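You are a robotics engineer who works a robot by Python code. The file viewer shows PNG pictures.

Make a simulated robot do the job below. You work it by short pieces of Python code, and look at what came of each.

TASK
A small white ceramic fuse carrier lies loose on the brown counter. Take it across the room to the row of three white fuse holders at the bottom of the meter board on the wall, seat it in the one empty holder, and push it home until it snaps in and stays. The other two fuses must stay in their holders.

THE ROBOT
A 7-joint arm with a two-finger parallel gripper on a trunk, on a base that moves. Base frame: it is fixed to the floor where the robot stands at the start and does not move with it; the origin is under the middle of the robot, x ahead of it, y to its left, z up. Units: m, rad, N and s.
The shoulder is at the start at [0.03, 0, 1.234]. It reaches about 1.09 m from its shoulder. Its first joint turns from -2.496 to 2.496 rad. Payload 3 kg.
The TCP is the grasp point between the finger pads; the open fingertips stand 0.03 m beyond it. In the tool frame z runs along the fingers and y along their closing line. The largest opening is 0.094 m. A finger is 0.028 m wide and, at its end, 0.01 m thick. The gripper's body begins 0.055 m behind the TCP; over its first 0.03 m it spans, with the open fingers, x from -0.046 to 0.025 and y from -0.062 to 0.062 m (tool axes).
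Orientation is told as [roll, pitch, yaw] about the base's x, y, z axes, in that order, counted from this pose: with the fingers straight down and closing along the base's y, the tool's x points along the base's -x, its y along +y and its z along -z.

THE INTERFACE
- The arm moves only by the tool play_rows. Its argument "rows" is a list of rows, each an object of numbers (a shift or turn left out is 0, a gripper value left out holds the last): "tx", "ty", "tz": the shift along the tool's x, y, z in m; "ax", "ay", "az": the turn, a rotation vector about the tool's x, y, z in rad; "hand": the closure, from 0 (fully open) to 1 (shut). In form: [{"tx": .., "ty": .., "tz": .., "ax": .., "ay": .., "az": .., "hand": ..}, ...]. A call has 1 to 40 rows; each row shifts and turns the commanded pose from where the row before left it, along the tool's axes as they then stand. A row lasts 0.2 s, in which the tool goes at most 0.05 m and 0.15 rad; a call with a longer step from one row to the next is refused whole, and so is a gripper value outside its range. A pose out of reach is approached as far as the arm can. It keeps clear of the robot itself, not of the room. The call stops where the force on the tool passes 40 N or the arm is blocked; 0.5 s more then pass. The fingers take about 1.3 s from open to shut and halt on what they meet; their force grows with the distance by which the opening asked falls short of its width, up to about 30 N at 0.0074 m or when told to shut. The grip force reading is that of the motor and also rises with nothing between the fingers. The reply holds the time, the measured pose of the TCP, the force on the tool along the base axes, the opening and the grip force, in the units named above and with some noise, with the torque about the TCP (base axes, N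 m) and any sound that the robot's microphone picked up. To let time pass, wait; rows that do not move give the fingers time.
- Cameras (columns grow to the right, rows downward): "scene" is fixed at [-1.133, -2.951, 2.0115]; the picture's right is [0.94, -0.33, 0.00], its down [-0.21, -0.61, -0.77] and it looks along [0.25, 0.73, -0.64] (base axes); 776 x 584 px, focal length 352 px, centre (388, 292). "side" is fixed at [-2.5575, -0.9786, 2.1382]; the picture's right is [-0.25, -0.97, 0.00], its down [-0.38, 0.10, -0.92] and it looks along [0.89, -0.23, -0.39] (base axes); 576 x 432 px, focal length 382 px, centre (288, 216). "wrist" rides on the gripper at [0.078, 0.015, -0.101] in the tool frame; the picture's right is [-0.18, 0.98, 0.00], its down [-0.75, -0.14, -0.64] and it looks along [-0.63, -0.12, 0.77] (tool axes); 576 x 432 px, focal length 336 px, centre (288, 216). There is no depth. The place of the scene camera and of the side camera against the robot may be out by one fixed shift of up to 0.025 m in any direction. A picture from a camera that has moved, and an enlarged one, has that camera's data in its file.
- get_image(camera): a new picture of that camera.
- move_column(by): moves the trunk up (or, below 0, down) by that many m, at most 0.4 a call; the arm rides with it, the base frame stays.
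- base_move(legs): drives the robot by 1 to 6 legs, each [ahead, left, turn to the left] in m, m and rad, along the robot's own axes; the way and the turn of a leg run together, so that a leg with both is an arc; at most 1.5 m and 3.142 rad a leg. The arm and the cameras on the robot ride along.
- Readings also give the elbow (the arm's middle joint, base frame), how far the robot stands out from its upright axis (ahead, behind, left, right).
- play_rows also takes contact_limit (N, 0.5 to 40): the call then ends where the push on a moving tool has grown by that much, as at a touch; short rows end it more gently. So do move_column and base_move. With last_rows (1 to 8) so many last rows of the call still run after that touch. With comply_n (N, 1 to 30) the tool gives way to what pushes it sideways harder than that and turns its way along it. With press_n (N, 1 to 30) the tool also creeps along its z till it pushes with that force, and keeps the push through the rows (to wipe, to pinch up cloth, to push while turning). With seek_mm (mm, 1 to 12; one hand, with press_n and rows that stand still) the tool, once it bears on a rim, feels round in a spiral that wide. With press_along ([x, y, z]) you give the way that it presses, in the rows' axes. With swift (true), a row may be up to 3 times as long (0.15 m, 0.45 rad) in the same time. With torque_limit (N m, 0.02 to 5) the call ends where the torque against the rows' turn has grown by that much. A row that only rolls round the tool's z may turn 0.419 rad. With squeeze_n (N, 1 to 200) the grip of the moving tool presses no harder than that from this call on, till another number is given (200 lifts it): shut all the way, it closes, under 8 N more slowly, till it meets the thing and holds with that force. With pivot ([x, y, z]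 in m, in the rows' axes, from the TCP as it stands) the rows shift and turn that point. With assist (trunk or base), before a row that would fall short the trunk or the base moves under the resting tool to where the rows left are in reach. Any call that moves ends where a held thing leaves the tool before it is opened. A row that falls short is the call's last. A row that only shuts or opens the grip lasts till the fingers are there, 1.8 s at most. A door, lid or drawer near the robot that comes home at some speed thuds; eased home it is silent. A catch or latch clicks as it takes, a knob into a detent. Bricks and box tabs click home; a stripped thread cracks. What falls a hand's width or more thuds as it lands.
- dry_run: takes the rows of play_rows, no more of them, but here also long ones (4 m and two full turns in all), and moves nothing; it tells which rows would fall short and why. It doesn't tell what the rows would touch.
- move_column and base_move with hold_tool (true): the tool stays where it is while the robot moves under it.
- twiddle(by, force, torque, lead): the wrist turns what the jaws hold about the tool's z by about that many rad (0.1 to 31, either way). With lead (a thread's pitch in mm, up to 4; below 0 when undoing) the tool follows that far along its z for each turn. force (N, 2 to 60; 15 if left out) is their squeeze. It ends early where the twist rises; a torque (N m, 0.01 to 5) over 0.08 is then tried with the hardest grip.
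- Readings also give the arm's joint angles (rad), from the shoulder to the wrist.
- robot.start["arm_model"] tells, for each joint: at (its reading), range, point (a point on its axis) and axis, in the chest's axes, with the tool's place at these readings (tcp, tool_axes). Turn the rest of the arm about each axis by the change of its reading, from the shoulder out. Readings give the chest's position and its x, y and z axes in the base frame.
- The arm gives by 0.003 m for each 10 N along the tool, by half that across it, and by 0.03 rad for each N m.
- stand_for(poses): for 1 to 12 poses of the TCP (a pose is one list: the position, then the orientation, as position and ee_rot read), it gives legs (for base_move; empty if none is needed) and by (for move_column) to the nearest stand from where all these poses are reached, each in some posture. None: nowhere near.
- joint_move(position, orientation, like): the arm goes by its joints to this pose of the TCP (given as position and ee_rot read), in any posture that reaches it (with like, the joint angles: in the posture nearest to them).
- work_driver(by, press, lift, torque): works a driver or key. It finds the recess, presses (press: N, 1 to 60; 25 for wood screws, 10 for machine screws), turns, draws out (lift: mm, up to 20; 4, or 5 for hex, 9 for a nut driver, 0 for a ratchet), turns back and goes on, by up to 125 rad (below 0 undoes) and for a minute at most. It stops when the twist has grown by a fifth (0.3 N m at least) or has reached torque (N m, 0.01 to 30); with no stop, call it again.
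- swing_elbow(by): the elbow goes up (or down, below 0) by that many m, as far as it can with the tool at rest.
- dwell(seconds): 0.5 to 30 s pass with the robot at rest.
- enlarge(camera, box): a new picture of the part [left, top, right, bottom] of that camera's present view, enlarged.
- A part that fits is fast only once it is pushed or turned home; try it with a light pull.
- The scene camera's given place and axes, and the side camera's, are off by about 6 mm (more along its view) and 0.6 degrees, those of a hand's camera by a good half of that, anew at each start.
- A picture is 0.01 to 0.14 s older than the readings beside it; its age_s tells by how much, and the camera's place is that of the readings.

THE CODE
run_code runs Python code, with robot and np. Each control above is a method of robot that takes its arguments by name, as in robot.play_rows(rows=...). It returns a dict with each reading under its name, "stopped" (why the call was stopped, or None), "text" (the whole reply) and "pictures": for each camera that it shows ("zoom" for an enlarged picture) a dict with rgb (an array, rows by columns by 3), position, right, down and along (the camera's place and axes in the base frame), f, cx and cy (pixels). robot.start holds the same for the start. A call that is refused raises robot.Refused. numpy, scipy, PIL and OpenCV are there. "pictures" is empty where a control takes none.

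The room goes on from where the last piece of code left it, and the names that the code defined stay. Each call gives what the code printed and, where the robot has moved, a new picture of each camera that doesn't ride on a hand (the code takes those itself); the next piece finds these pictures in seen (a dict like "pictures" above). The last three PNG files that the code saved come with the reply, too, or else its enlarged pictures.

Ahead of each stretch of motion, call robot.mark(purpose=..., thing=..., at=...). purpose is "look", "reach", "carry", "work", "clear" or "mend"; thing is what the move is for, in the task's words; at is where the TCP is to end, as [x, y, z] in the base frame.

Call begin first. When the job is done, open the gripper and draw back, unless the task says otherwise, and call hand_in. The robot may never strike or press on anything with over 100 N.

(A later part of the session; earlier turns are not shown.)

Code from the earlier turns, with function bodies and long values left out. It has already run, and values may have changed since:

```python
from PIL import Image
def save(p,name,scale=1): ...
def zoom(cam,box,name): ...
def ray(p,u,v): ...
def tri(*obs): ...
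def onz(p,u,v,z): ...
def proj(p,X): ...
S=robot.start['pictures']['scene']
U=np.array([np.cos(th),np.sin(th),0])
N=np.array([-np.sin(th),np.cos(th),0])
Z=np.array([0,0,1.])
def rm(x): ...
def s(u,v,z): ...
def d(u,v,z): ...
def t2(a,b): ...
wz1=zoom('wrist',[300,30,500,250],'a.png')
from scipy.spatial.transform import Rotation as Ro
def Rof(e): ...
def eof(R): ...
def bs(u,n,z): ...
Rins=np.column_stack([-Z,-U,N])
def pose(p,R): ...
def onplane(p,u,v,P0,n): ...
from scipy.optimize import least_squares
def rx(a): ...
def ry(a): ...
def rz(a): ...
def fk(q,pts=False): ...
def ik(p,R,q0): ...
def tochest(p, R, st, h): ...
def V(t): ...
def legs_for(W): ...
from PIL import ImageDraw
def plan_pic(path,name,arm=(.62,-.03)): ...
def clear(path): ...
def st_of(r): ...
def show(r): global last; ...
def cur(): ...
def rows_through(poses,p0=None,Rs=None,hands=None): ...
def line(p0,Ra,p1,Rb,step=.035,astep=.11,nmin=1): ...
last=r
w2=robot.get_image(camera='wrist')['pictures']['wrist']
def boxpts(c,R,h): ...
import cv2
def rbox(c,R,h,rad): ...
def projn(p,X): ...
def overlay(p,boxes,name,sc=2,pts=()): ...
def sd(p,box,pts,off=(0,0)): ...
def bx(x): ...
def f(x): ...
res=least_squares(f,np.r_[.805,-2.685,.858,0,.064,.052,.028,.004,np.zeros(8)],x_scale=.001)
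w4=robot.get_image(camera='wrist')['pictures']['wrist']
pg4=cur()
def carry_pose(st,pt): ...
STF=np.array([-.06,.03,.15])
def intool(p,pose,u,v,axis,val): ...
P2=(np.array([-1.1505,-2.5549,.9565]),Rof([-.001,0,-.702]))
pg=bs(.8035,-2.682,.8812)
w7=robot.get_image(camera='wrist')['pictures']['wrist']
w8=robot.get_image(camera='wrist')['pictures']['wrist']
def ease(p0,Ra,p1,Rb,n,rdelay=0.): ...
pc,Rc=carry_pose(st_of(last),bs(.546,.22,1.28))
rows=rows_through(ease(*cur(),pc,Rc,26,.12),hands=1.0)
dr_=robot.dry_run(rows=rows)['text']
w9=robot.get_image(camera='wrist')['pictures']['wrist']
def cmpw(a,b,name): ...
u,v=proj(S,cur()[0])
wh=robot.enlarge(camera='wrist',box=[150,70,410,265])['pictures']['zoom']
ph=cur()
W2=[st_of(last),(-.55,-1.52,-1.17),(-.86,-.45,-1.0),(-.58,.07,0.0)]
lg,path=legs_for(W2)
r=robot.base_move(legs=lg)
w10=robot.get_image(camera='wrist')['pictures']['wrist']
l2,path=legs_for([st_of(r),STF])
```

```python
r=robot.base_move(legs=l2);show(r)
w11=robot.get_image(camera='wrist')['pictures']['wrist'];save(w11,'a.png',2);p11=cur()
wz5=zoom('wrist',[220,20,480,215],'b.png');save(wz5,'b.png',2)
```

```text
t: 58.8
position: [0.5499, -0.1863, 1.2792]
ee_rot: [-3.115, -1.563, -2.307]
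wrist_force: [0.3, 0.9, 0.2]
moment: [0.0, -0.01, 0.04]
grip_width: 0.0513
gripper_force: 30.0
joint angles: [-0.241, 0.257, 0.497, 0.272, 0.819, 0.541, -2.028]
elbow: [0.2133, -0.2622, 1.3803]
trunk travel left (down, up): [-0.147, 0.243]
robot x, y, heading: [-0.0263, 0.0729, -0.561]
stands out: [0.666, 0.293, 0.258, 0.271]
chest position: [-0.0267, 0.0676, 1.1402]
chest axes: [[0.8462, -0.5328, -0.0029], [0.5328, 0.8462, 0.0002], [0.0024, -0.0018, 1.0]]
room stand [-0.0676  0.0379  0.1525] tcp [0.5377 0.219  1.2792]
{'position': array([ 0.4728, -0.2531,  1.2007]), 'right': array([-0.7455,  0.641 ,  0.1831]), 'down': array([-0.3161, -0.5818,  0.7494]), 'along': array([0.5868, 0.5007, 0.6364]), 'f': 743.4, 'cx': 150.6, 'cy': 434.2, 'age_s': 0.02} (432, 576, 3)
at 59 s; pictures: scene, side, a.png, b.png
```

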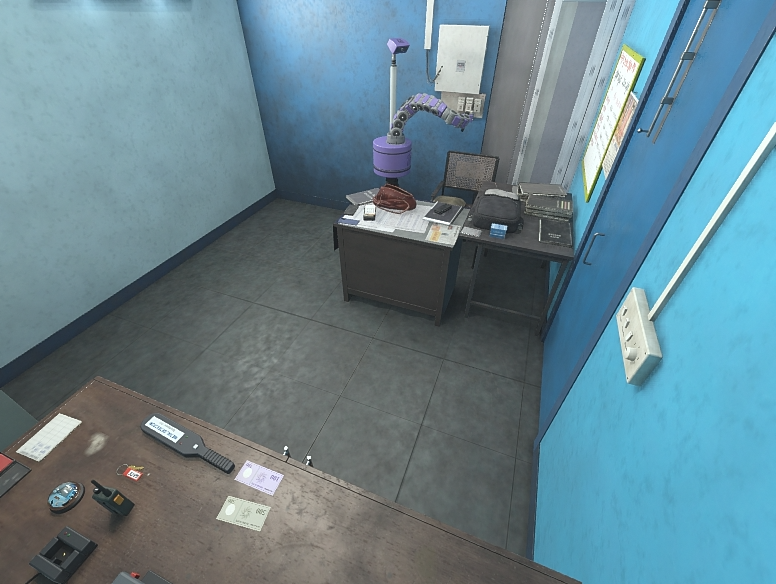

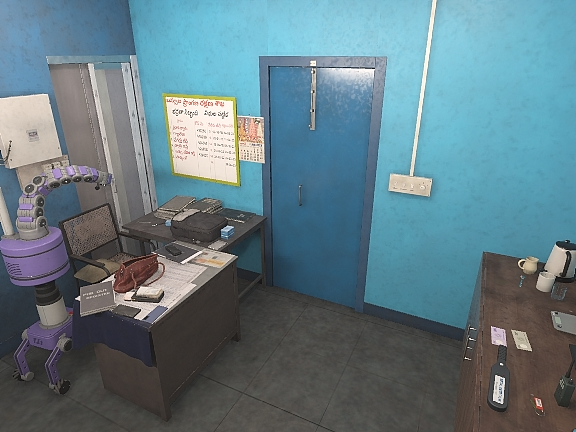

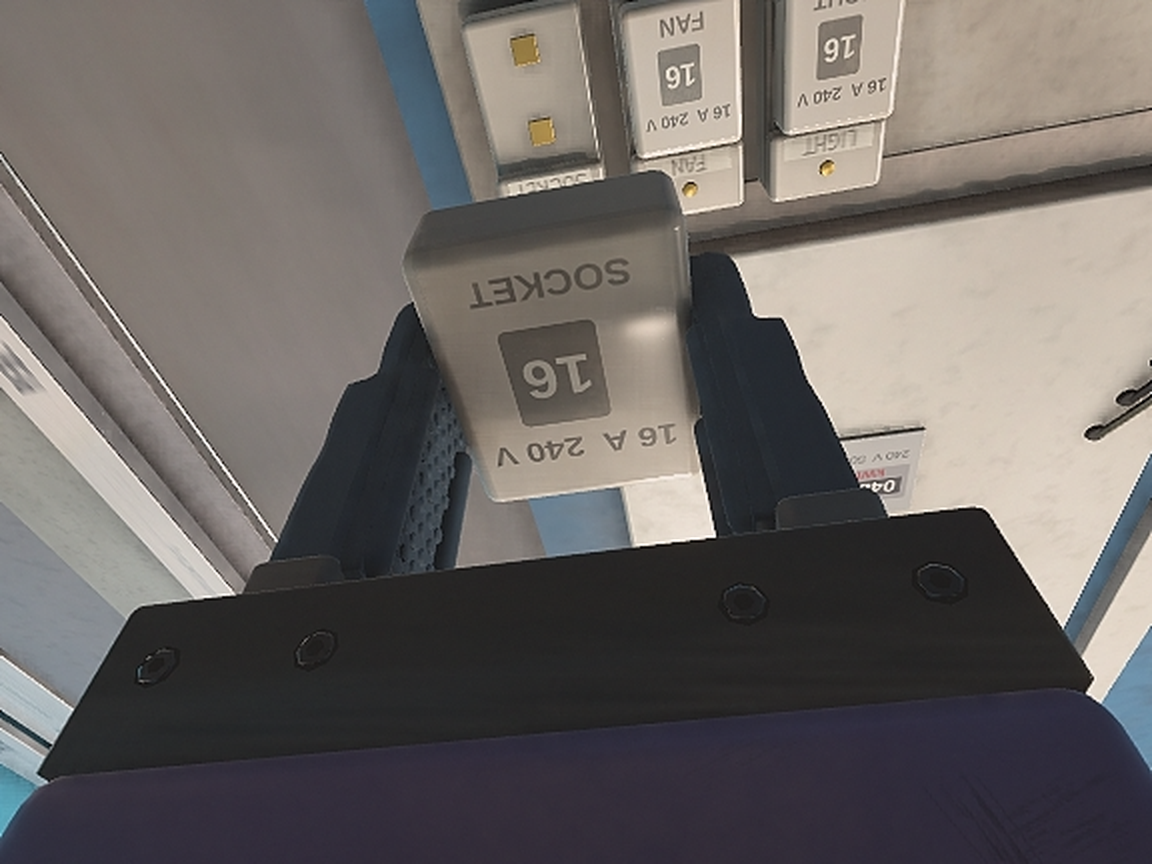

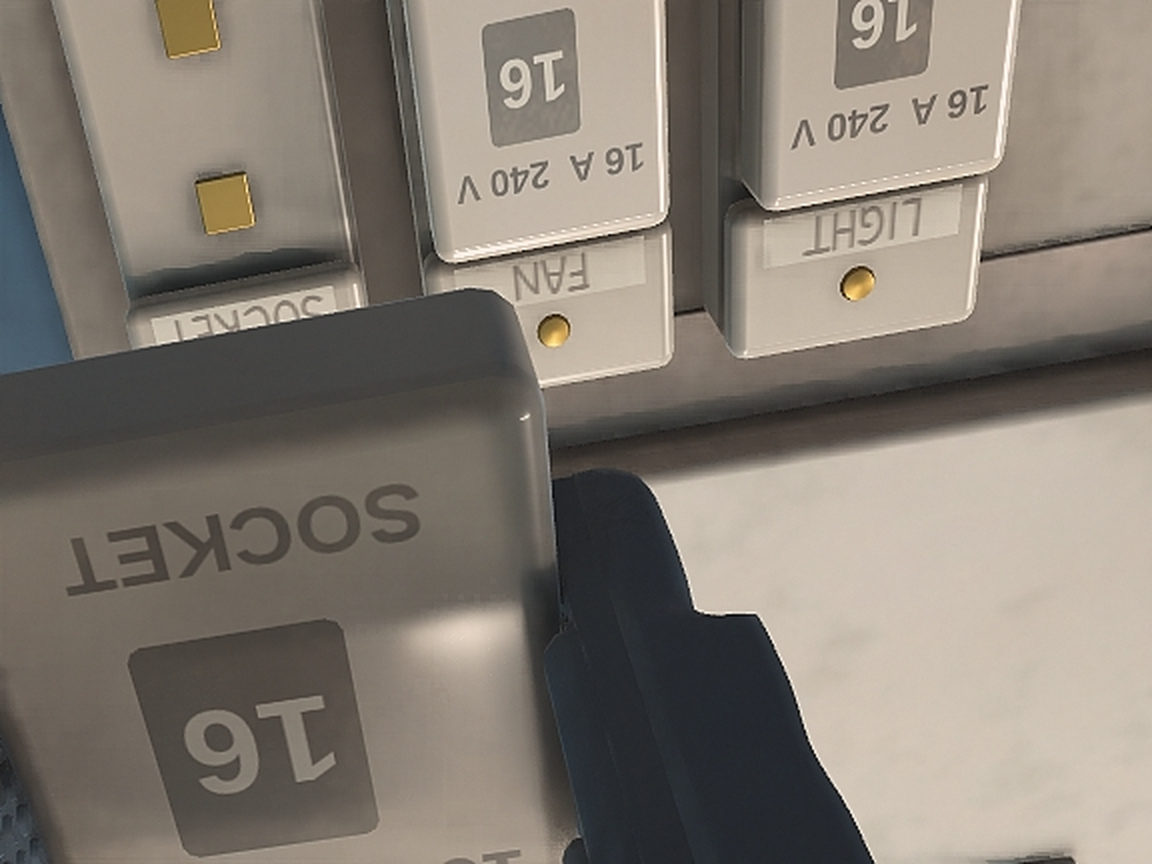

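```python
F={}
for n,a,b in[('16L',(279,80),(840,47)),('16F',(195,190),(680,74)),('sL',(337,133),(827,168)),('sF',(237,248),(690,189)),('c2',(157,277),(525,51))]:
    x,e=tri((wz1,*a),(w11,b[0]/2,b[1]/2));F[n]=x;print(n,rm(x),e)
print('seat face',rm(2*F['16F']-F['16L']))
save(wh,'a.png',2)
wz6=zoom('wrist',[220,0,470,130],'b.png');save(wz6,'b.png',2)
```

```text
16L [0.4183 0.4551 1.2836] [0.0001, 0.0001]
16F [0.4894 0.4551 1.2815] [0.0004, 0.0004]
sL [0.4167 0.4694 1.3425] [0.0001, 0.0001]
sF [0.487  0.4694 1.3404] [0.0001, 0.0001]
c2 [0.5582 0.4784 1.2635] [0.0001, 0.0001]
seat face [0.5605 0.4552 1.2794]
{'position': array([ 0.4728, -0.2531,  1.2007]), 'right': array([-0.7455,  0.641 ,  0.1831]), 'down': array([-0.3161, -0.5818,  0.7494]), 'along': array([0.5868, 0.5007, 0.6364]), 'f': 773.1, 'cx': 156.7, 'cy': 497.7, 'age_s': 0.02} (432, 576, 3)
at 59 s; pictures: a.png, b.png
```

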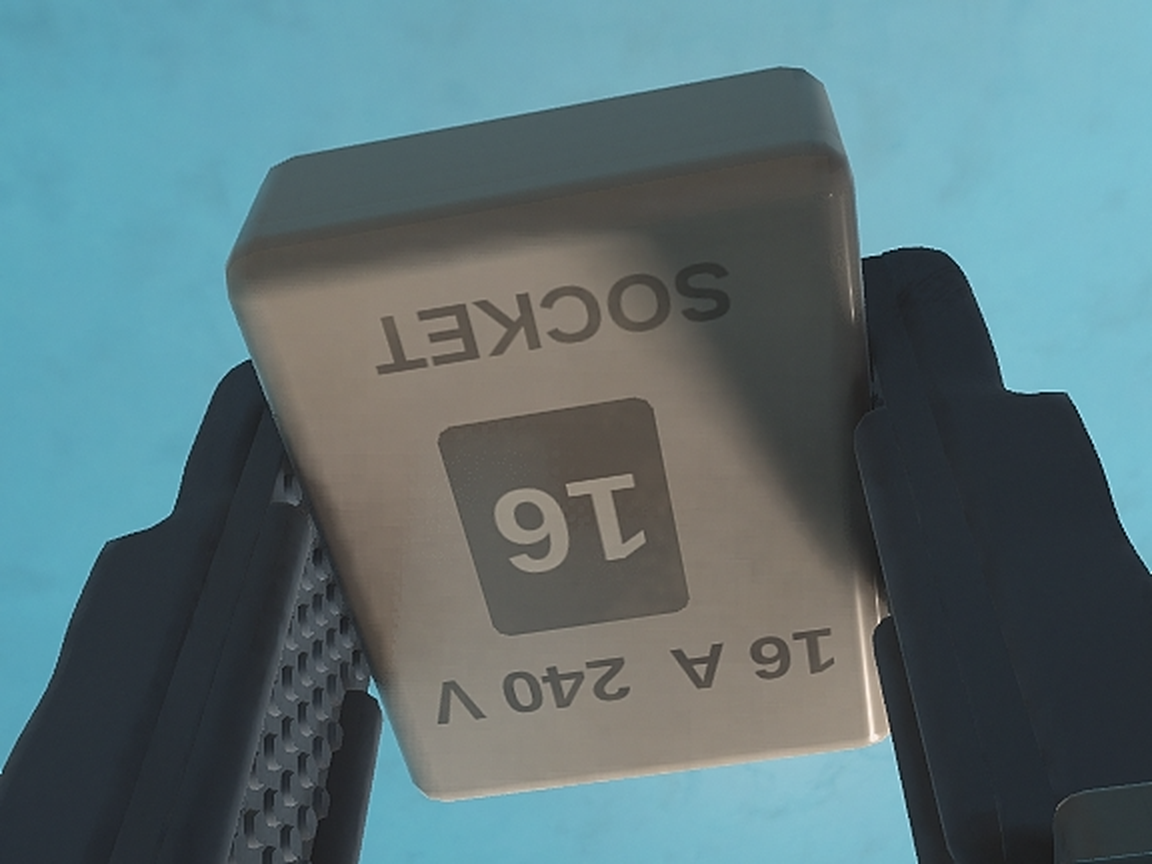

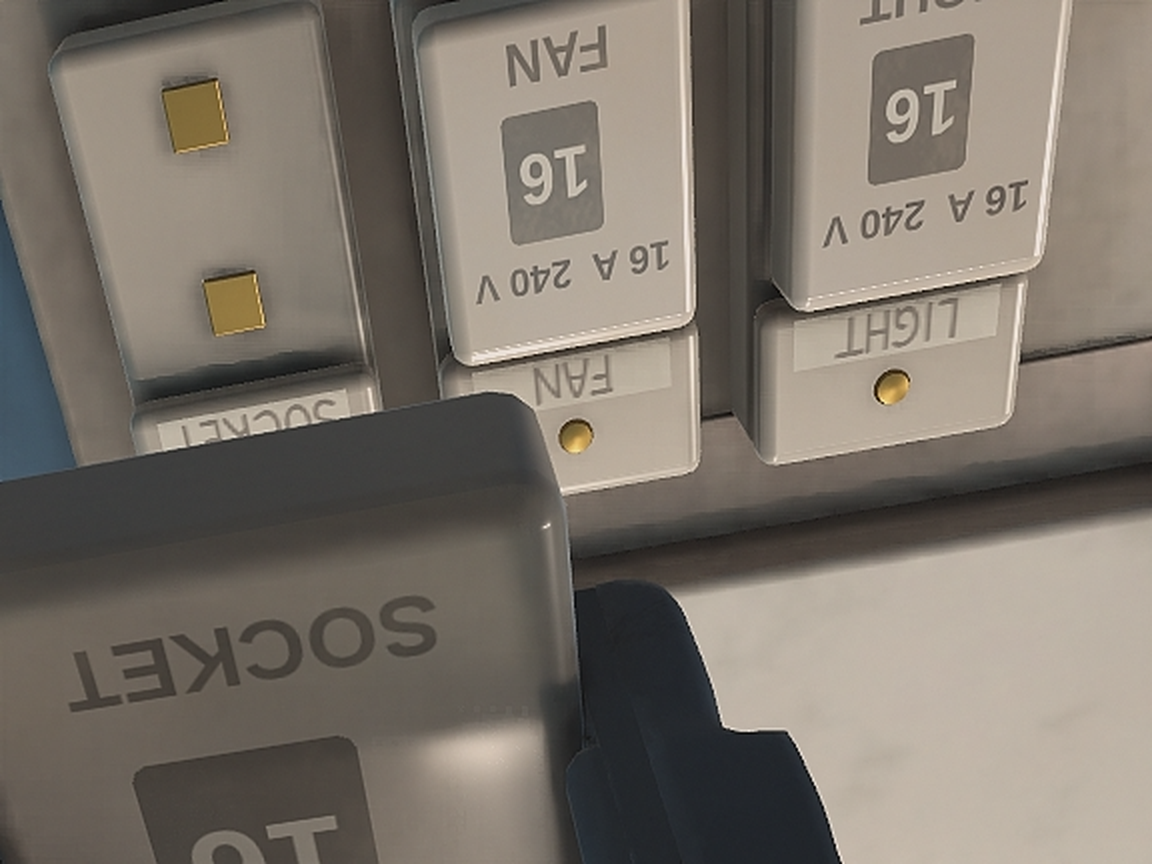

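```python
def totool(p,pose):
    q=dict(p);q['position']=pose[1].T@(p['position']-pose[0])
    for k in('right','down','along'):q[k]=pose[1].T@p[k]
    return q
# camera mount, from several readings
cams=[totool(a,b) for a,b in[(wh,ph),(w11,p11),(w4,pg4),(w2,P2)]]
for c in cams:print(c['position'],c['right'],c['along'])
CP=np.mean([c['position'] for c in cams],0);CR=Ro.from_matrix([np.column_stack([c['right'],c['down'],c['along']]) for c in cams]).mean().as_matrix()
def camtool(p):
    q=dict(p);q['position']=CP;q['right'],q['down'],q['along']=CR.T;return q
def tool_of(p):
    R=np.column_stack([p['right'],p['down'],p['along']])@CR.T;return p['position']-R@CP,R
wht=camtool(wh)
Ph=np.array([(310,154),(540,111),(770,68),(835,117),(856,200),(862,300),(860,746),(650,773),(460,799),(410,778),(380,700),(243,342),(229,295),(248,217),(227,268),(272,168),(808,71)])/2
dims=res.x[4:7].copy()
def bh(x):return (x[:3],Ro.from_rotvec(x[3:6]).as_matrix(),np.array([x[6],dims[1],x[7]])/2,.0043)
rh=least_squares(lambda x:np.r_[sd(wht,bh(x),Ph),x[3:6]/.01,(x[6]-dims[0])/.0006,(x[7]-dims[2])/.001],[0,0,.02,0,0,0,.0644,.0243],x_scale=.001);print('in hand',rh.x,np.std(rh.fun))
zf=rh.x[2]-rh.x[7]/2
lab=[(436,430),(650,394),(692,608),(499,638)]
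c=np.array([onz(wht,u/2,v/2,zf) for u,v in lab]);print('label in hand',c,c.mean(0)-rh.x[:3])
def onN(p,u,v,n):return rm(onplane(p,u,v,N*n,N))
for nm,pts in[('F',[(501,118),(597,100),(605,229),(511,246)]),('L',[(872,52),(975,33),(965,168),(867,186)])]:
    c=np.array([onN(wz6,u/2,v/2,.4551) for u,v in pts]);print(nm,c,c.mean(0))
def rect(p,n,name=None,u0=.37,u1=.62,z0=1.235,z1=1.37,k=5000):
    uu,zz_=np.meshgrid(np.arange(u0,u1,1/k),np.arange(z1,z0,-1/k));X=uu[...,None]*U+n*N+zz_[...,None]*Z
    uv=projn(p,X.reshape(-1,3)).reshape(*uu.shape,2).astype(np.float32)-.5
    im=Image.fromarray(cv2.remap(p['rgb'].astype(np.uint8),uv[...,0],uv[...,1],cv2.INTER_CUBIC));dr=ImageDraw.Draw(im)
    for u in np.arange(u0,u1,.01):
        dr.text(((u-u0)*k,0),'%.2f'%u,fill='red')
        for z in np.arange(z1,z0,-.01):
            x,y=(u-u0)*k,(z1-z)*k;dr.line([x-3,y,x+3,y],fill='red');dr.line([x,y-3,x,y+3],fill='red')
    for z in np.arange(z1,z0,-.01):dr.text((0,(z1-z)*k),'%.2f'%z,fill='red')
    im.save(name)
rect(wz6,.4551,'a.png');rect(wz6,.4795,'b.png')
```

```text
[ 0.0785  0.0135 -0.1004] [-0.184   0.9829  0.0024] [-0.6311 -0.12    0.7664]
[ 0.0777  0.015  -0.1015] [-0.1833  0.9831  0.002 ] [-0.6304 -0.1191  0.7671]
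[ 0.0791  0.0135 -0.1002] [-0.1803  0.9836 -0.0002] [-0.6322 -0.1157  0.7662]
[ 0.0767  0.0152 -0.1021] [-0.1841  0.983   0.0004] [-0.6297 -0.1182  0.7677]
in hand [ 0.0003 -0.0016  0.0203  0.0031 -0.0006  0.0028  0.0643  0.0243] 0.4422475095464526
label in hand [[ 0.0146 -0.0129  0.0082]
 [ 0.0148  0.0057  0.0082]
 [-0.0085  0.0057  0.0082]
 [-0.0088 -0.0129  0.0082]] [ 0.0027 -0.002  -0.0122]
F [[0.4981 0.4551 1.2704]
 [0.4797 0.4551 1.2707]
 [0.4796 0.4551 1.2939]
 [0.4986 0.4551 1.2936]] [0.489  0.4551 1.2822]
L [[0.4282 0.4551 1.2722]
 [0.4093 0.4551 1.2726]
 [0.4092 0.4551 1.2958]
 [0.4281 0.4551 1.2956]] [0.4187 0.4551 1.2841]
at 59 s; pictures: a.png, b.png
```

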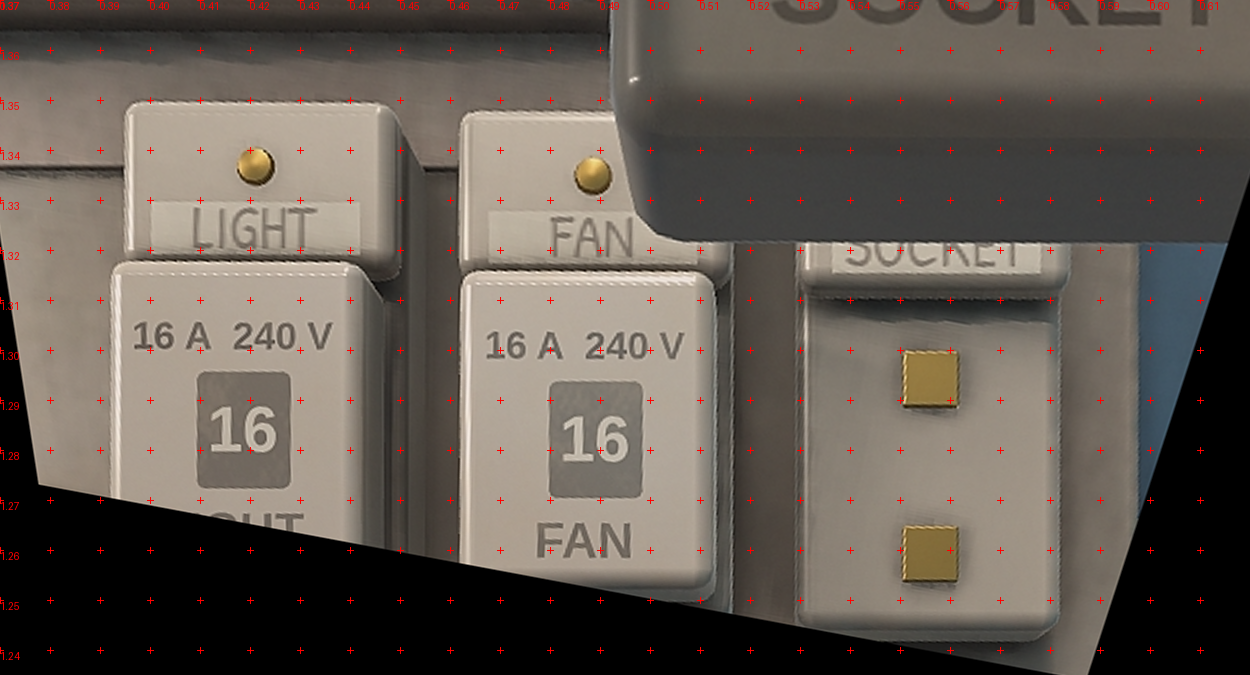

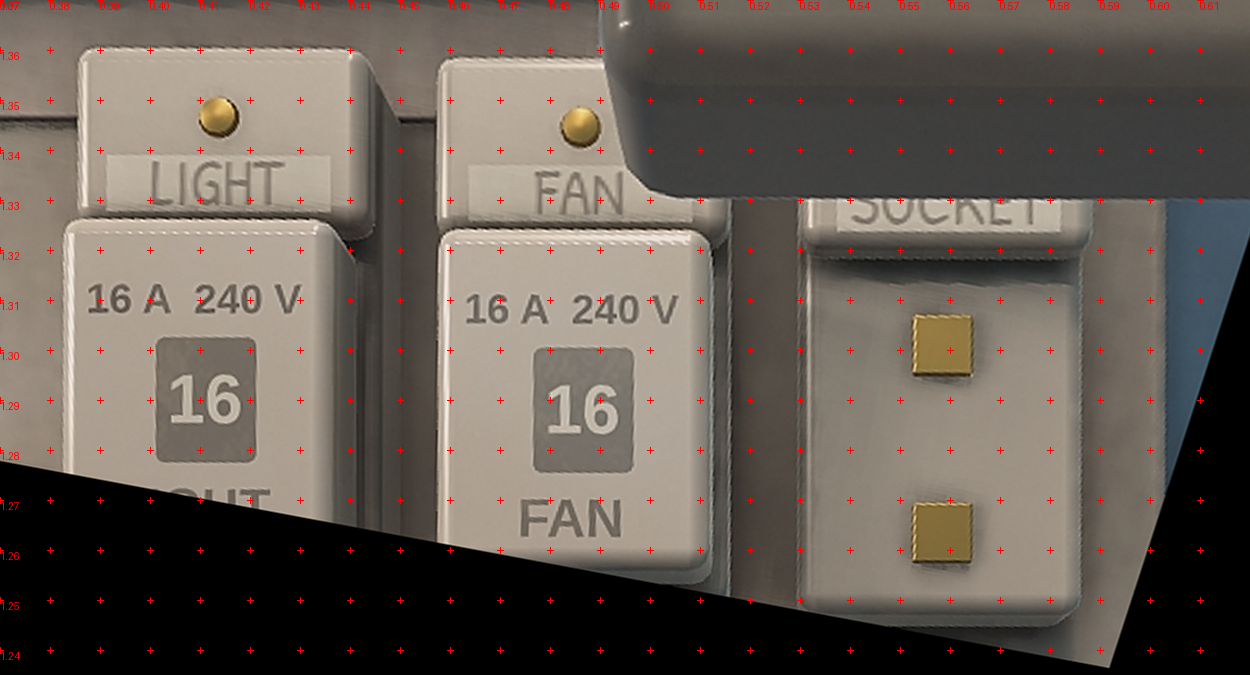

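```python
seat=bs(.5564,.447,1.283)
rows=rows_through(ease(*cur(),seat-N*.027,Rins,11),hands=1.0)
dr_=robot.dry_run(rows=rows+[{'tz':.045}])['text'];print(dr_)
if dr_.startswith('every'):
    robot.mark(purpose='carry',thing='fuse carrier',at=[float(x) for x in seat])
    r=robot.play_rows(rows=rows);show(r)
w12=robot.get_image(camera='wrist')['pictures']['wrist'];p12=cur()
print(Ro.from_matrix(Rins.T@p12[1]).as_rotvec(),rm(tool_of(w12)[0]),Ro.from_matrix(Rins.T@tool_of(w12)[1]).as_rotvec())
wz7=zoom('wrist',[180,10,560,295],'b.png')
hd=np.array([.0643,.0518,.0243])/2
overlay(wz7,[(bs(.487,.4672,1.2849),Rins,hd,.0043),(bs(.558,.4672,1.2828),Rins,hd,.0043)],'b.png')
z12=zoom('scene',[448,88,492,121],'a.png');z13=zoom('side',[36,145,92,187],'c.png')
```

```text
every row is in reach
t: 62.1
position: [0.6967, -0.0469, 1.2826]
ee_rot: [-0.698, -1.565, 1.554]
wrist_force: [0.3, -0.3, -1.6]
moment: [-0.01, 0.01, 0.01]
grip_width: 0.0513
gripper_force: 29.7
joint angles: [-0.559, 0.295, 0.433, 0.241, 1.101, 0.457, -2.0]
elbow: [0.3346, -0.1665, 1.374]
joints allow a turn about the tool's z of: [5.061, -1.047]
trunk travel left (down, up): [-0.147, 0.243]
robot x, y, heading: [-0.0266, 0.0729, -0.561]
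stands out: [0.716, 0.293, 0.324, 0.271]
chest position: [-0.0264, 0.0691, 1.1411]
chest axes: [[0.8462, -0.5328, -0.003], [0.5328, 0.8462, -0.0012], [0.0032, -0.0005, 1.0]]
room stand [-0.0678  0.0377  0.1525] tcp [0.5575 0.4205 1.2826]
[ 0.0013  0.0044 -0.0037] [0.5561 0.4195 1.2818] [-0.0005  0.0055 -0.0027]
{'position': array([ 0.618 , -0.1143,  1.2043]), 'right': array([-0.7427,  0.645 ,  0.1802]), 'down': array([-0.3131, -0.5723,  0.758 ]), 'along': array([0.592 , 0.5064, 0.627 ]), 'f': 508.6, 'cx': 163.7, 'cy': 312.3, 'age_s': 0.036} (432, 576, 3)
{'position': array([-1.133 , -2.951 ,  2.0115]), 'right': array([ 0.9448, -0.3277,  0.    ]), 'down': array([-0.2099, -0.6052, -0.7679]), 'along': array([ 0.2516,  0.7255, -0.6406]), 'f': 5632.5, 'cx': -924.0, 'cy': 3292.0, 'age_s': 0.02} (584, 776, 3)
{'position': array([-2.5575, -0.9786,  2.1382]), 'right': array([-0.2521, -0.9677,  0.    ]), 'down': array([-0.3794,  0.0988, -0.9199]), 'along': array([ 0.8902, -0.2319, -0.3921]), 'f': 3929.6, 'cx': 2592.0, 'cy': 730.3, 'age_s': 0.015} (432, 576, 3)
at 62 s; pictures: scene, side, b.png, a.png, c.png
```

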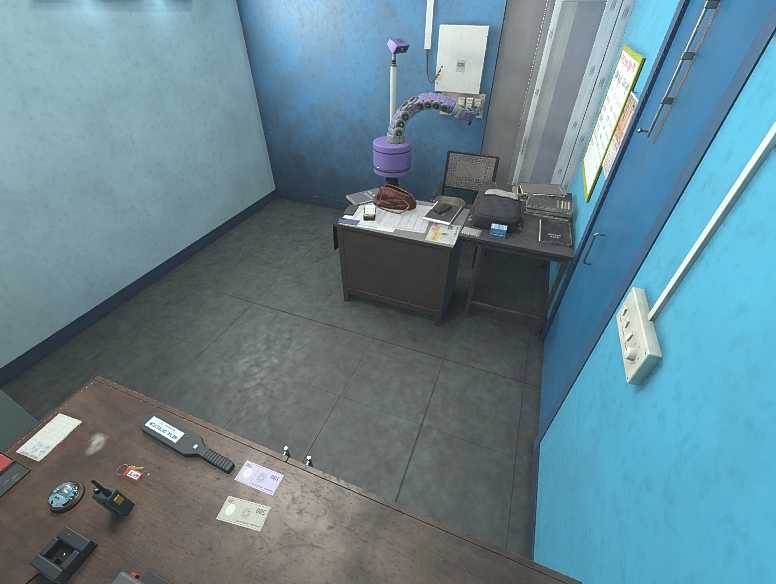

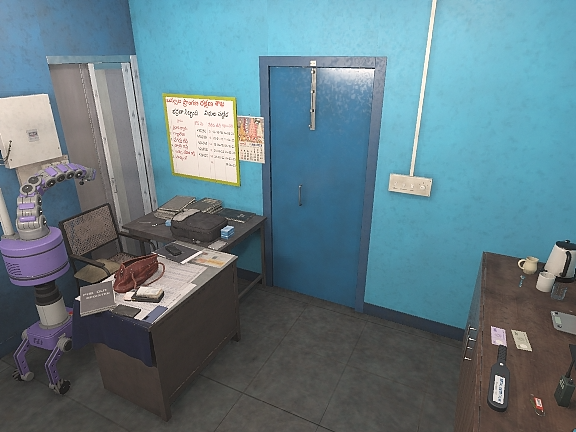

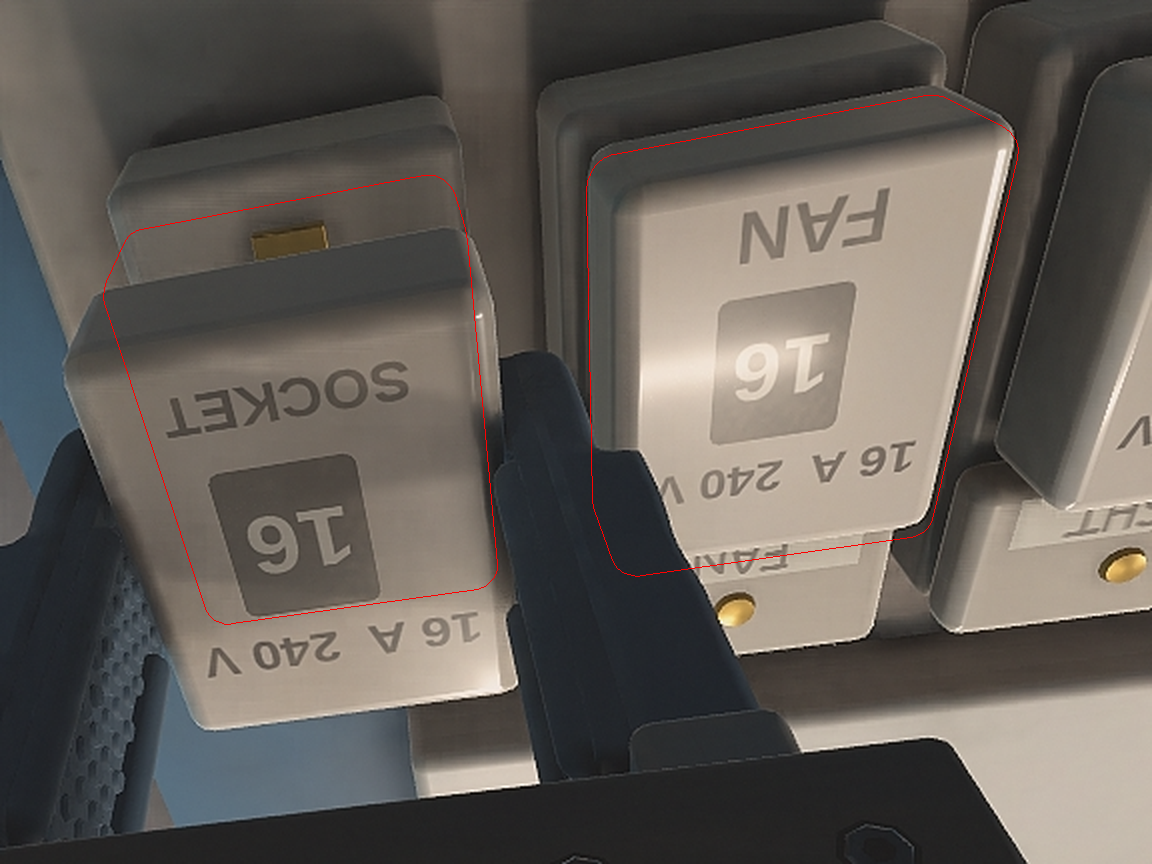

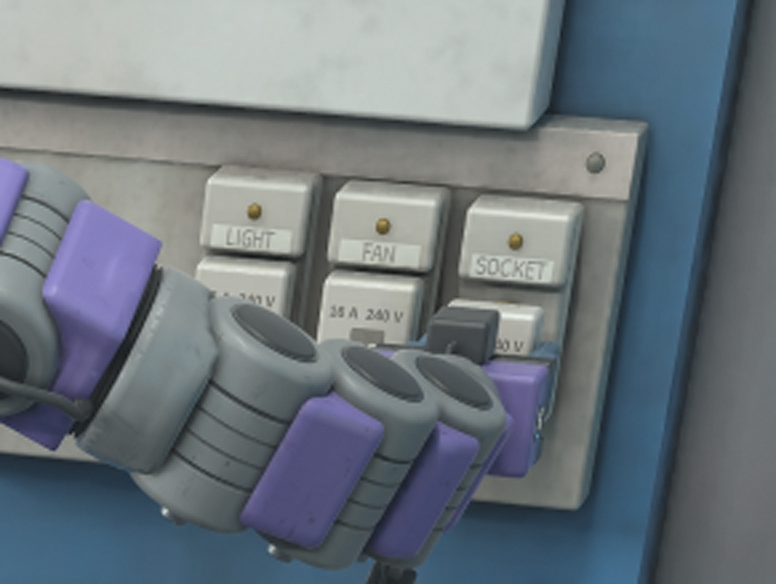

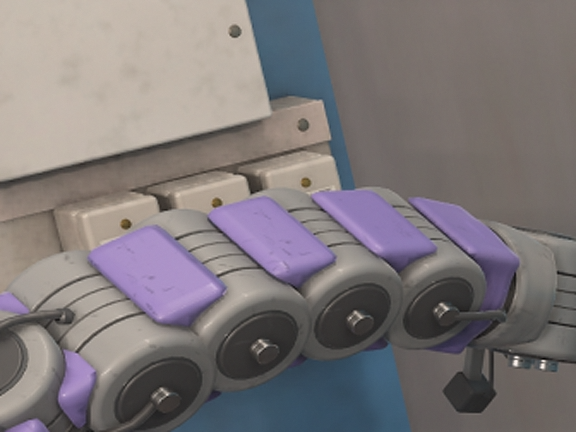

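```python
wt=camtool(wz7)
PF=np.array([(615,143),(770,114),(930,86),(975,100),(1014,140),(975,320),(931,505),(900,529),(800,543),(700,556),(589,175),(591,300),(592,400),(918,523),(1005,117)])/2
def bf(x):return (x[:3],Ro.from_rotvec(x[3:6]).as_matrix(),hd,.0043)
rf=least_squares(lambda x:np.r_[sd(wt,bf(x),PF),x[3:6]/.015],[0,.07,.047,0,0,0],x_scale=.001);print('FAN in tool',rf.x,np.std(rf.fun))
zf2=rf.x[2]-hd[2]
c=np.array([onz(wt,u/2,v/2,zf2) for u,v in[(720,301),(858,279),(836,428),(709,447)]]);print('label',c,c.mean(0)-rf.x[:3])
# holder bases: same box for both
B1=np.array([(560,81),(720,49),(870,21),(915,33),(944,62),(538,108),(542,220),(547,330)])/2
B2=np.array([(150,150),(290,122),(425,96),(450,115),(461,150),(466,215),(108,205),(127,275),(118,178)])/2
def fb(x):
    h=np.array([.05,x[5]/2,x[6]/2]);Rr=Ro.from_rotvec(rf.x[3:]).as_matrix();zc_=rf.x[2]+hd[2]+x[6]/2+x[4]
    return np.r_[sd(wt,([x[0],x[1],zc_],Rr,h,.0043),B1),sd(wt,([x[2],x[3],zc_],Rr,h,.0043),B2),x[4]/.002]
rb=least_squares(fb,[-.015,.07,-.013,0,0,.056,.03],x_scale=.001);print(rb.x,np.std(rb.fun))
seat_t=rf.x[:3]+[rb.x[2]-rb.x[0],rb.x[3]-rb.x[1],0];print('seat in tool',seat_t,'move',seat_t-rh.x[:3])
print('contact',onz(wt,251/2,237/2,rf.x[2]+hd[2]),onz(wt,326/2,224/2,rf.x[2]+hd[2]))
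print('finger outer',[intool(wt,(np.zeros(3),np.eye(3)),u/2,v/2,0,.012) for u,v in[(572,375),(592,440),(638,451)]])
```

```text
FAN in tool [-0.0027  0.0697  0.0499 -0.0005 -0.0126  0.0065] 0.48420164783820674
label [[ 0.0121  0.0579  0.0377]
 [ 0.0118  0.0765  0.0377]
 [-0.0118  0.0766  0.0377]
 [-0.0116  0.0577  0.0377]] [ 0.0029 -0.0025 -0.0122]
[-0.0166  0.0684 -0.0146 -0.0023 -0.      0.0565  0.024 ] 0.22553235883081238
seat in tool [-0.0007 -0.0011  0.0499] move [-0.001   0.0005  0.0296]
contact [ 0.0248 -0.0081  0.062 ] [0.0246 0.0039 0.062 ]
finger outer [array([0.012 , 0.0348, 0.0236]), array([0.012 , 0.0341, 0.0066]), array([0.012 , 0.0386, 0.0027])]
at 62 s; pictures: none, as the robot has not moved
```

```python
robot.mark(purpose='carry',thing='fuse carrier',at=[float(x) for x in bs(.5565,.4495,1.283)])
rows=[{'tz':.005,'ay':-.003,'az':.002,'hand':1.0}]*2+[{'tz':.005,'hand':1.0}]*2+[{'tz':.003,'hand':1.0}]+[{'tz':.0015,'hand':1.0}]*7
r=robot.play_rows(rows=rows,contact_limit=6);show(r)
print('force room',rm(np.array(r['wrist_force'])))
w13=robot.get_image(camera='wrist')['pictures']['wrist'];cmpw(w12,w13,'a.png')
wz8=zoom('wrist',[180,10,560,295],'b.png');save(wz8,'b.png',2)
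```

```text
t: 65.0
position: [0.7172, -0.022, 1.2835]
ee_rot: [1.988, -1.57, -1.129]
wrist_force: [-1.5, -1.5, 0.0]
moment: [-0.09, 0.15, 0.14]
grip_width: 0.0513
gripper_force: 29.8
joint angles: [-0.606, 0.307, 0.419, 0.229, 1.159, 0.449, -1.983]
elbow: [0.3564, -0.1455, 1.369]
joints allow a turn about the tool's z of: [5.061, -1.222]
trunk travel left (down, up): [-0.147, 0.243]
robot x, y, heading: [-0.0266, 0.0729, -0.561]
stands out: [0.721, 0.293, 0.356, 0.271]
chest position: [-0.0268, 0.0686, 1.1411]
chest axes: [[0.8461, -0.533, -0.0029], [0.533, 0.8461, -0.0008], [0.0028, -0.0009, 1.0]]
heard: snap
room stand [-0.0678  0.0377  0.1525] tcp [0.5567 0.4527 1.2835]
force room [-0.1525 -2.1158  0.    ]
{'position': array([ 0.6399, -0.09  ,  1.2051]), 'right': array([-0.7441,  0.6418,  0.1859]), 'down': array([-0.3119, -0.5797,  0.7528]), 'along': array([0.5908, 0.5022, 0.6314]), 'f': 508.6, 'cx': 163.7, 'cy': 312.3, 'age_s': 0.044} (432, 576, 3)
at 65 s; pictures: scene, side, a.png, b.png
```

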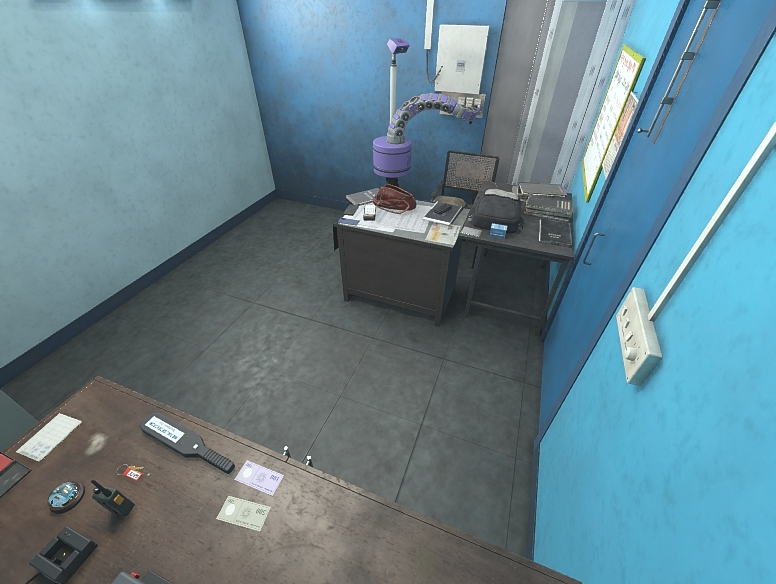

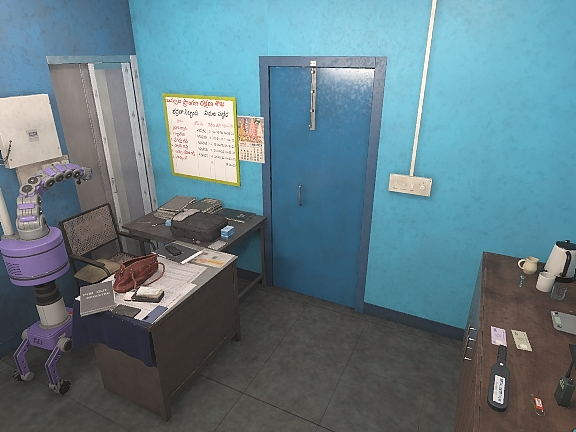

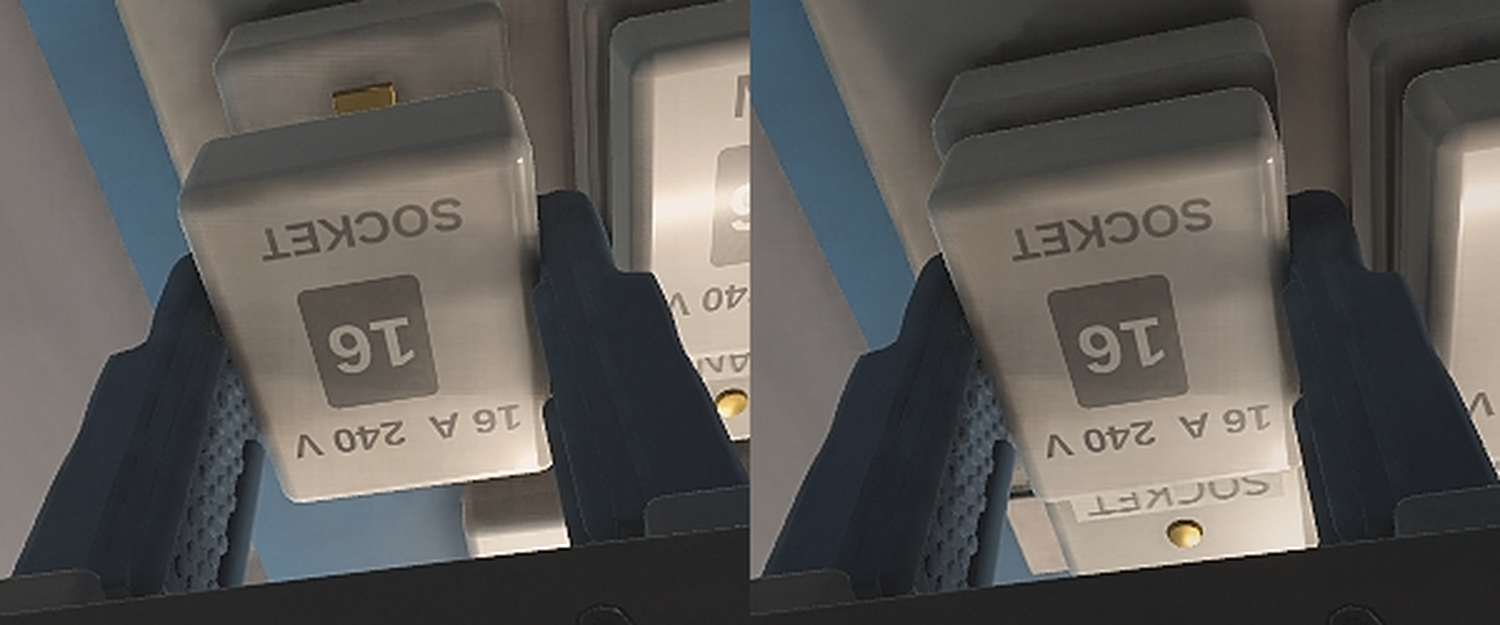

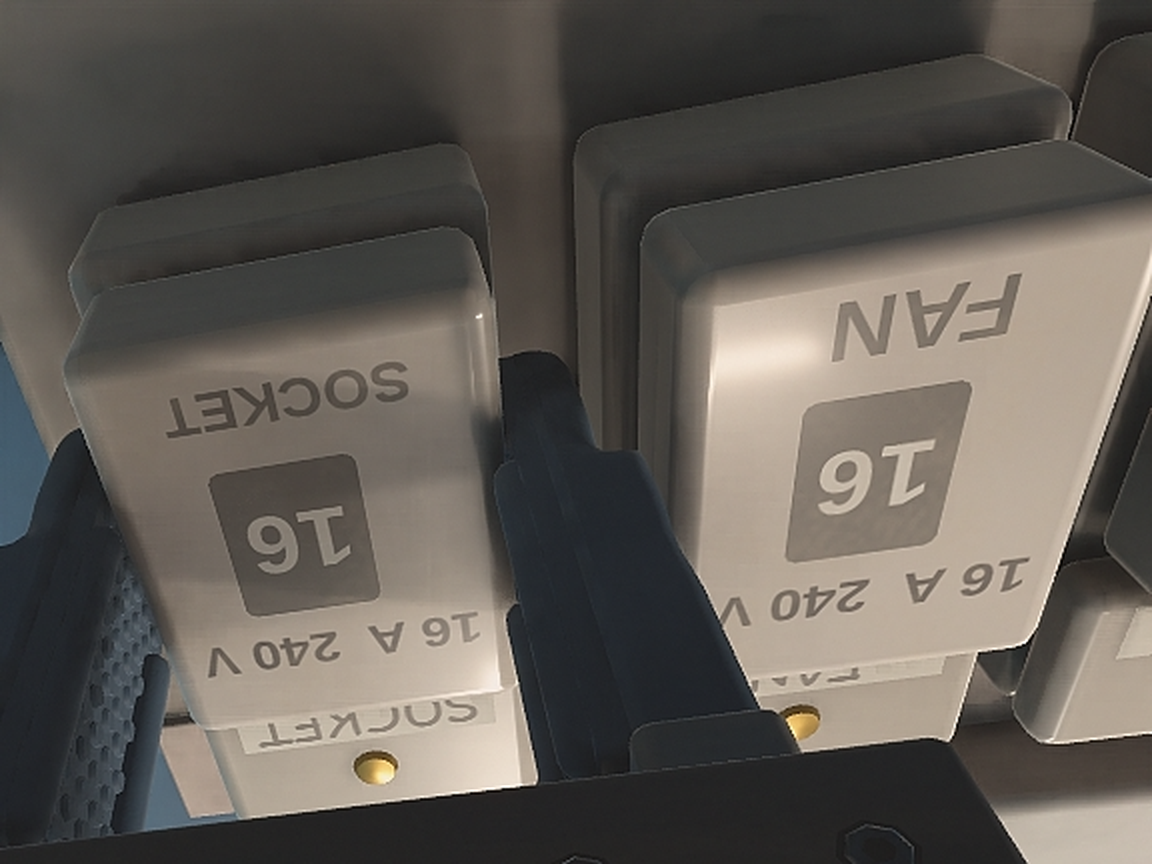

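```python
robot.mark(purpose='work',thing='fuse carrier',at=[float(x) for x in cur()[0]])
still=[{'hand':1.0}]*3
r=robot.play_rows(rows=[{'tz':.001,'hand':1.0}]*3+still,contact_limit=15);show(r)
fN=rm(np.array(r.get('mean force',r['wrist_force'])));print('force room',fN)
```

```text
t: 66.3
position: [0.7165, -0.0235, 1.2834]
ee_rot: [2.487, -1.568, -1.628]
wrist_force: [-7.5, -6.6, 1.2]
mean force: [-5.86, -5.97, 0.4]
moment: [-0.34, 0.17, 0.2]
grip_width: 0.0513
gripper_force: 30.0
joint angles: [-0.607, 0.309, 0.419, 0.229, 1.161, 0.449, -1.979]
elbow: [0.355, -0.1416, 1.3693]
joints allow a turn about the tool's z of: [5.061, -1.222]
trunk travel left (down, up): [-0.147, 0.243]
robot x, y, heading: [-0.0266, 0.0729, -0.561]
stands out: [0.722, 0.293, 0.354, 0.272]
chest position: [-0.0272, 0.066, 1.1405]
chest axes: [[0.8462, -0.5329, -0.0025], [0.5329, 0.8462, 0.0013], [0.0014, -0.0025, 1.0]]
room stand [-0.0678  0.0377  0.1525] tcp [0.5571 0.4511 1.2834]
force room [-0.5237 -8.349   0.4   ]
at 66 s; pictures: scene, side
```

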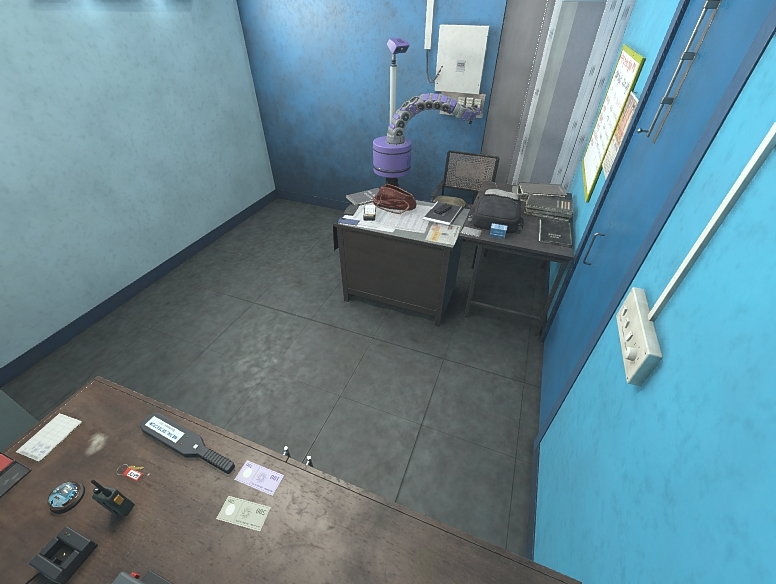

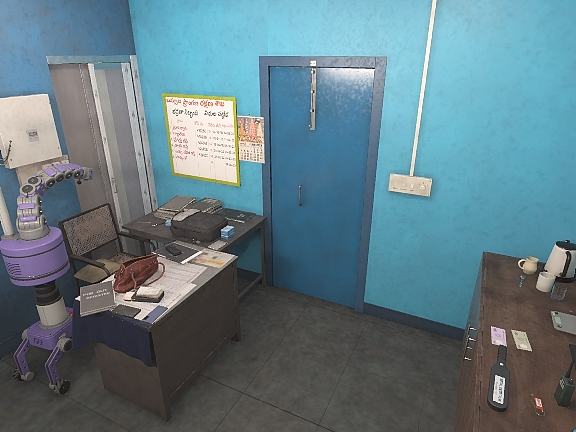

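```python
w14=robot.get_image(camera='wrist')['pictures']['wrist']
r=robot.play_rows(rows=[{'tz':-t,'hand':1.0} for t in(.002,.0015,.001,.001)]+still);show(r)
fN=rm(np.array(r.get('mean force',r['wrist_force'])));print('force room',fN)
w15=robot.get_image(camera='wrist')['pictures']['wrist'];cmpw(w14,w15,'a.png')
```

```text
t: 67.8
position: [0.7165, -0.0235, 1.2834]
ee_rot: [2.107, -1.57, -1.249]
wrist_force: [1.5, -1.3, 2.8]
mean force: [1.49, -2.38, 2.71]
moment: [-0.07, 0.05, 0.06]
grip_width: 0.0513
gripper_force: 30.1
joint angles: [-0.604, 0.307, 0.421, 0.229, 1.155, 0.45, -1.981]
elbow: [0.3545, -0.1439, 1.3696]
joints allow a turn about the tool's z of: [5.061, -1.222]
trunk travel left (down, up): [-0.147, 0.243]
robot x, y, heading: [-0.0266, 0.0729, -0.561]
stands out: [0.721, 0.293, 0.354, 0.271]
chest position: [-0.0262, 0.0686, 1.139]
chest axes: [[0.8462, -0.5329, -0.003], [0.5329, 0.8462, -0.0008], [0.003, -0.0009, 1.0]]
room stand [-0.0678  0.0377  0.1525] tcp [0.5571 0.4511 1.2834]
force room [ 2.6842 -0.8244  2.71  ]
at 68 s; pictures: scene, side, a.png
```

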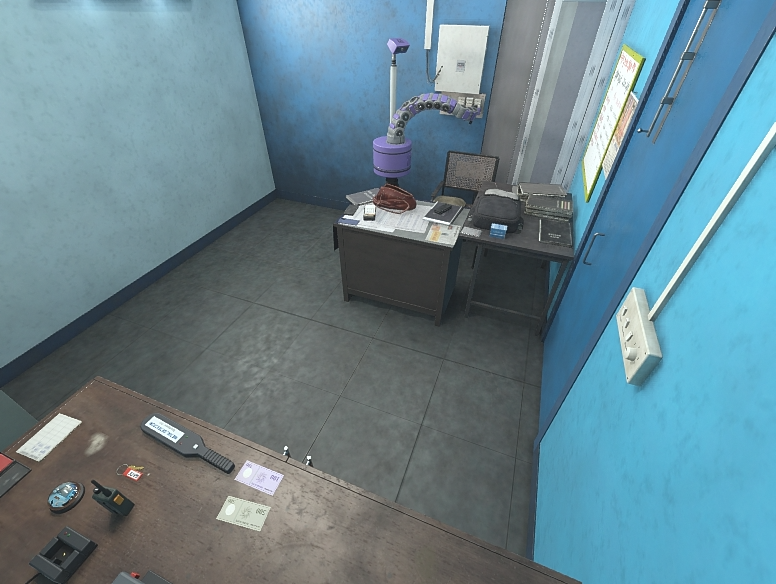

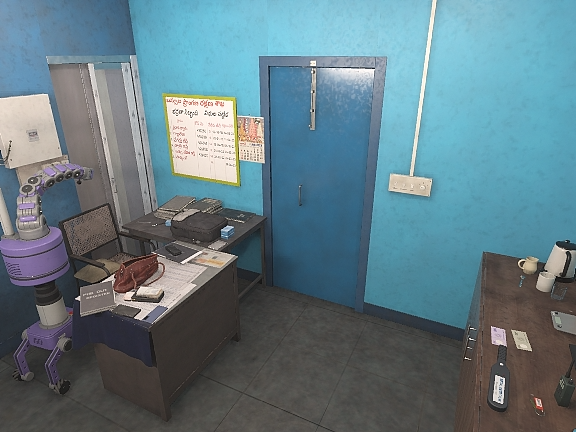

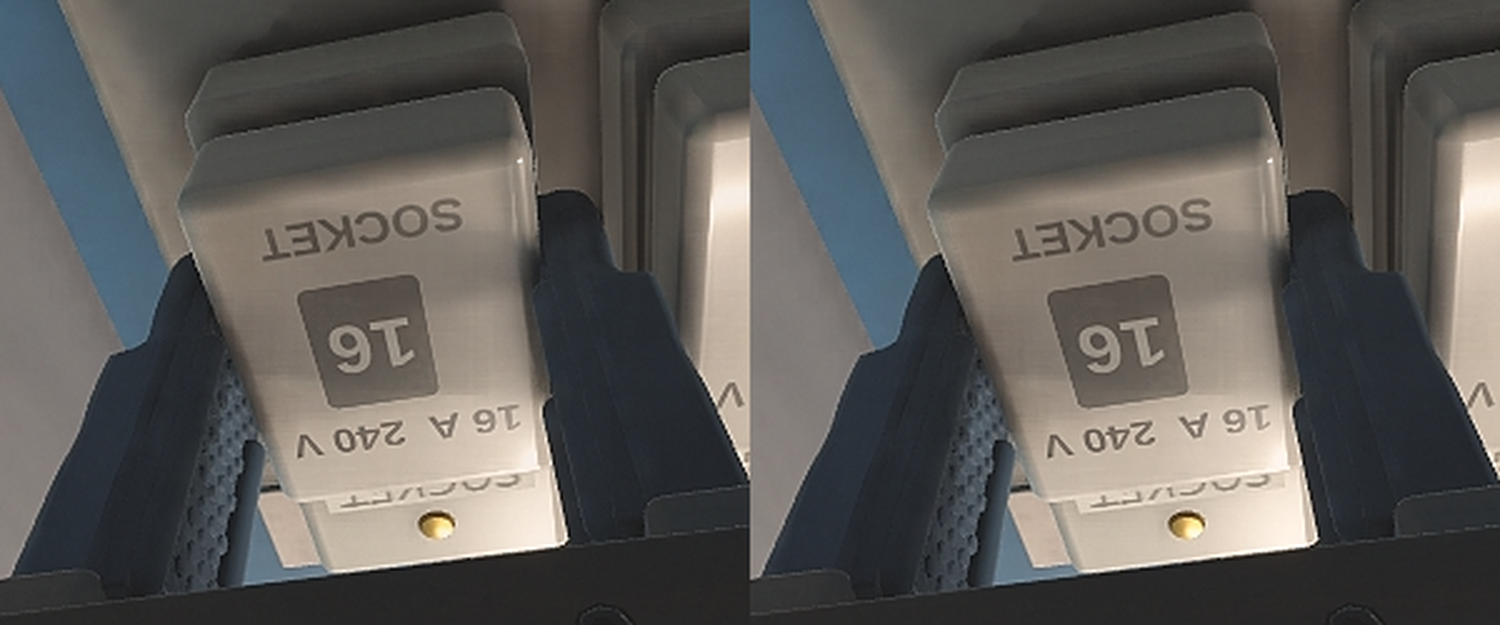

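```python
r=robot.play_rows(rows=[{'tz':-t,'hand':1.0} for t in(.001,.001,.0005)]+still);show(r)
fN=rm(np.array(r.get('mean force',r['wrist_force'])));print('force room',fN)
w16=robot.get_image(camera='wrist')['pictures']['wrist'];cmpw(w14,w16,'a.png')
```

```text
t: 69.1
position: [0.7165, -0.0234, 1.2834]
ee_rot: [2.183, -1.569, -1.322]
wrist_force: [6.0, 0.8, 3.2]
mean force: [5.5, 0.55, 2.92]
moment: [-0.09, 0.07, 0.08]
grip_width: 0.0513
gripper_force: 29.9
joint angles: [-0.602, 0.305, 0.422, 0.23, 1.154, 0.45, -1.981]
elbow: [0.3497, -0.146, 1.3711]
joints allow a turn about the tool's z of: [5.061, -1.222]
trunk travel left (down, up): [-0.147, 0.243]
robot x, y, heading: [-0.0265, 0.073, -0.561]
stands out: [0.721, 0.294, 0.354, 0.271]
chest position: [-0.0259, 0.0701, 1.1397]
chest axes: [[0.8462, -0.5328, -0.0033], [0.5328, 0.8462, -0.0024], [0.0041, 0.0002, 1.0]]
room stand [-0.0678  0.0379  0.1525] tcp [0.5571 0.4512 1.2834]
force room [3.7986 4.0153 2.92  ]
at 69 s; pictures: scene, side, a.png
```

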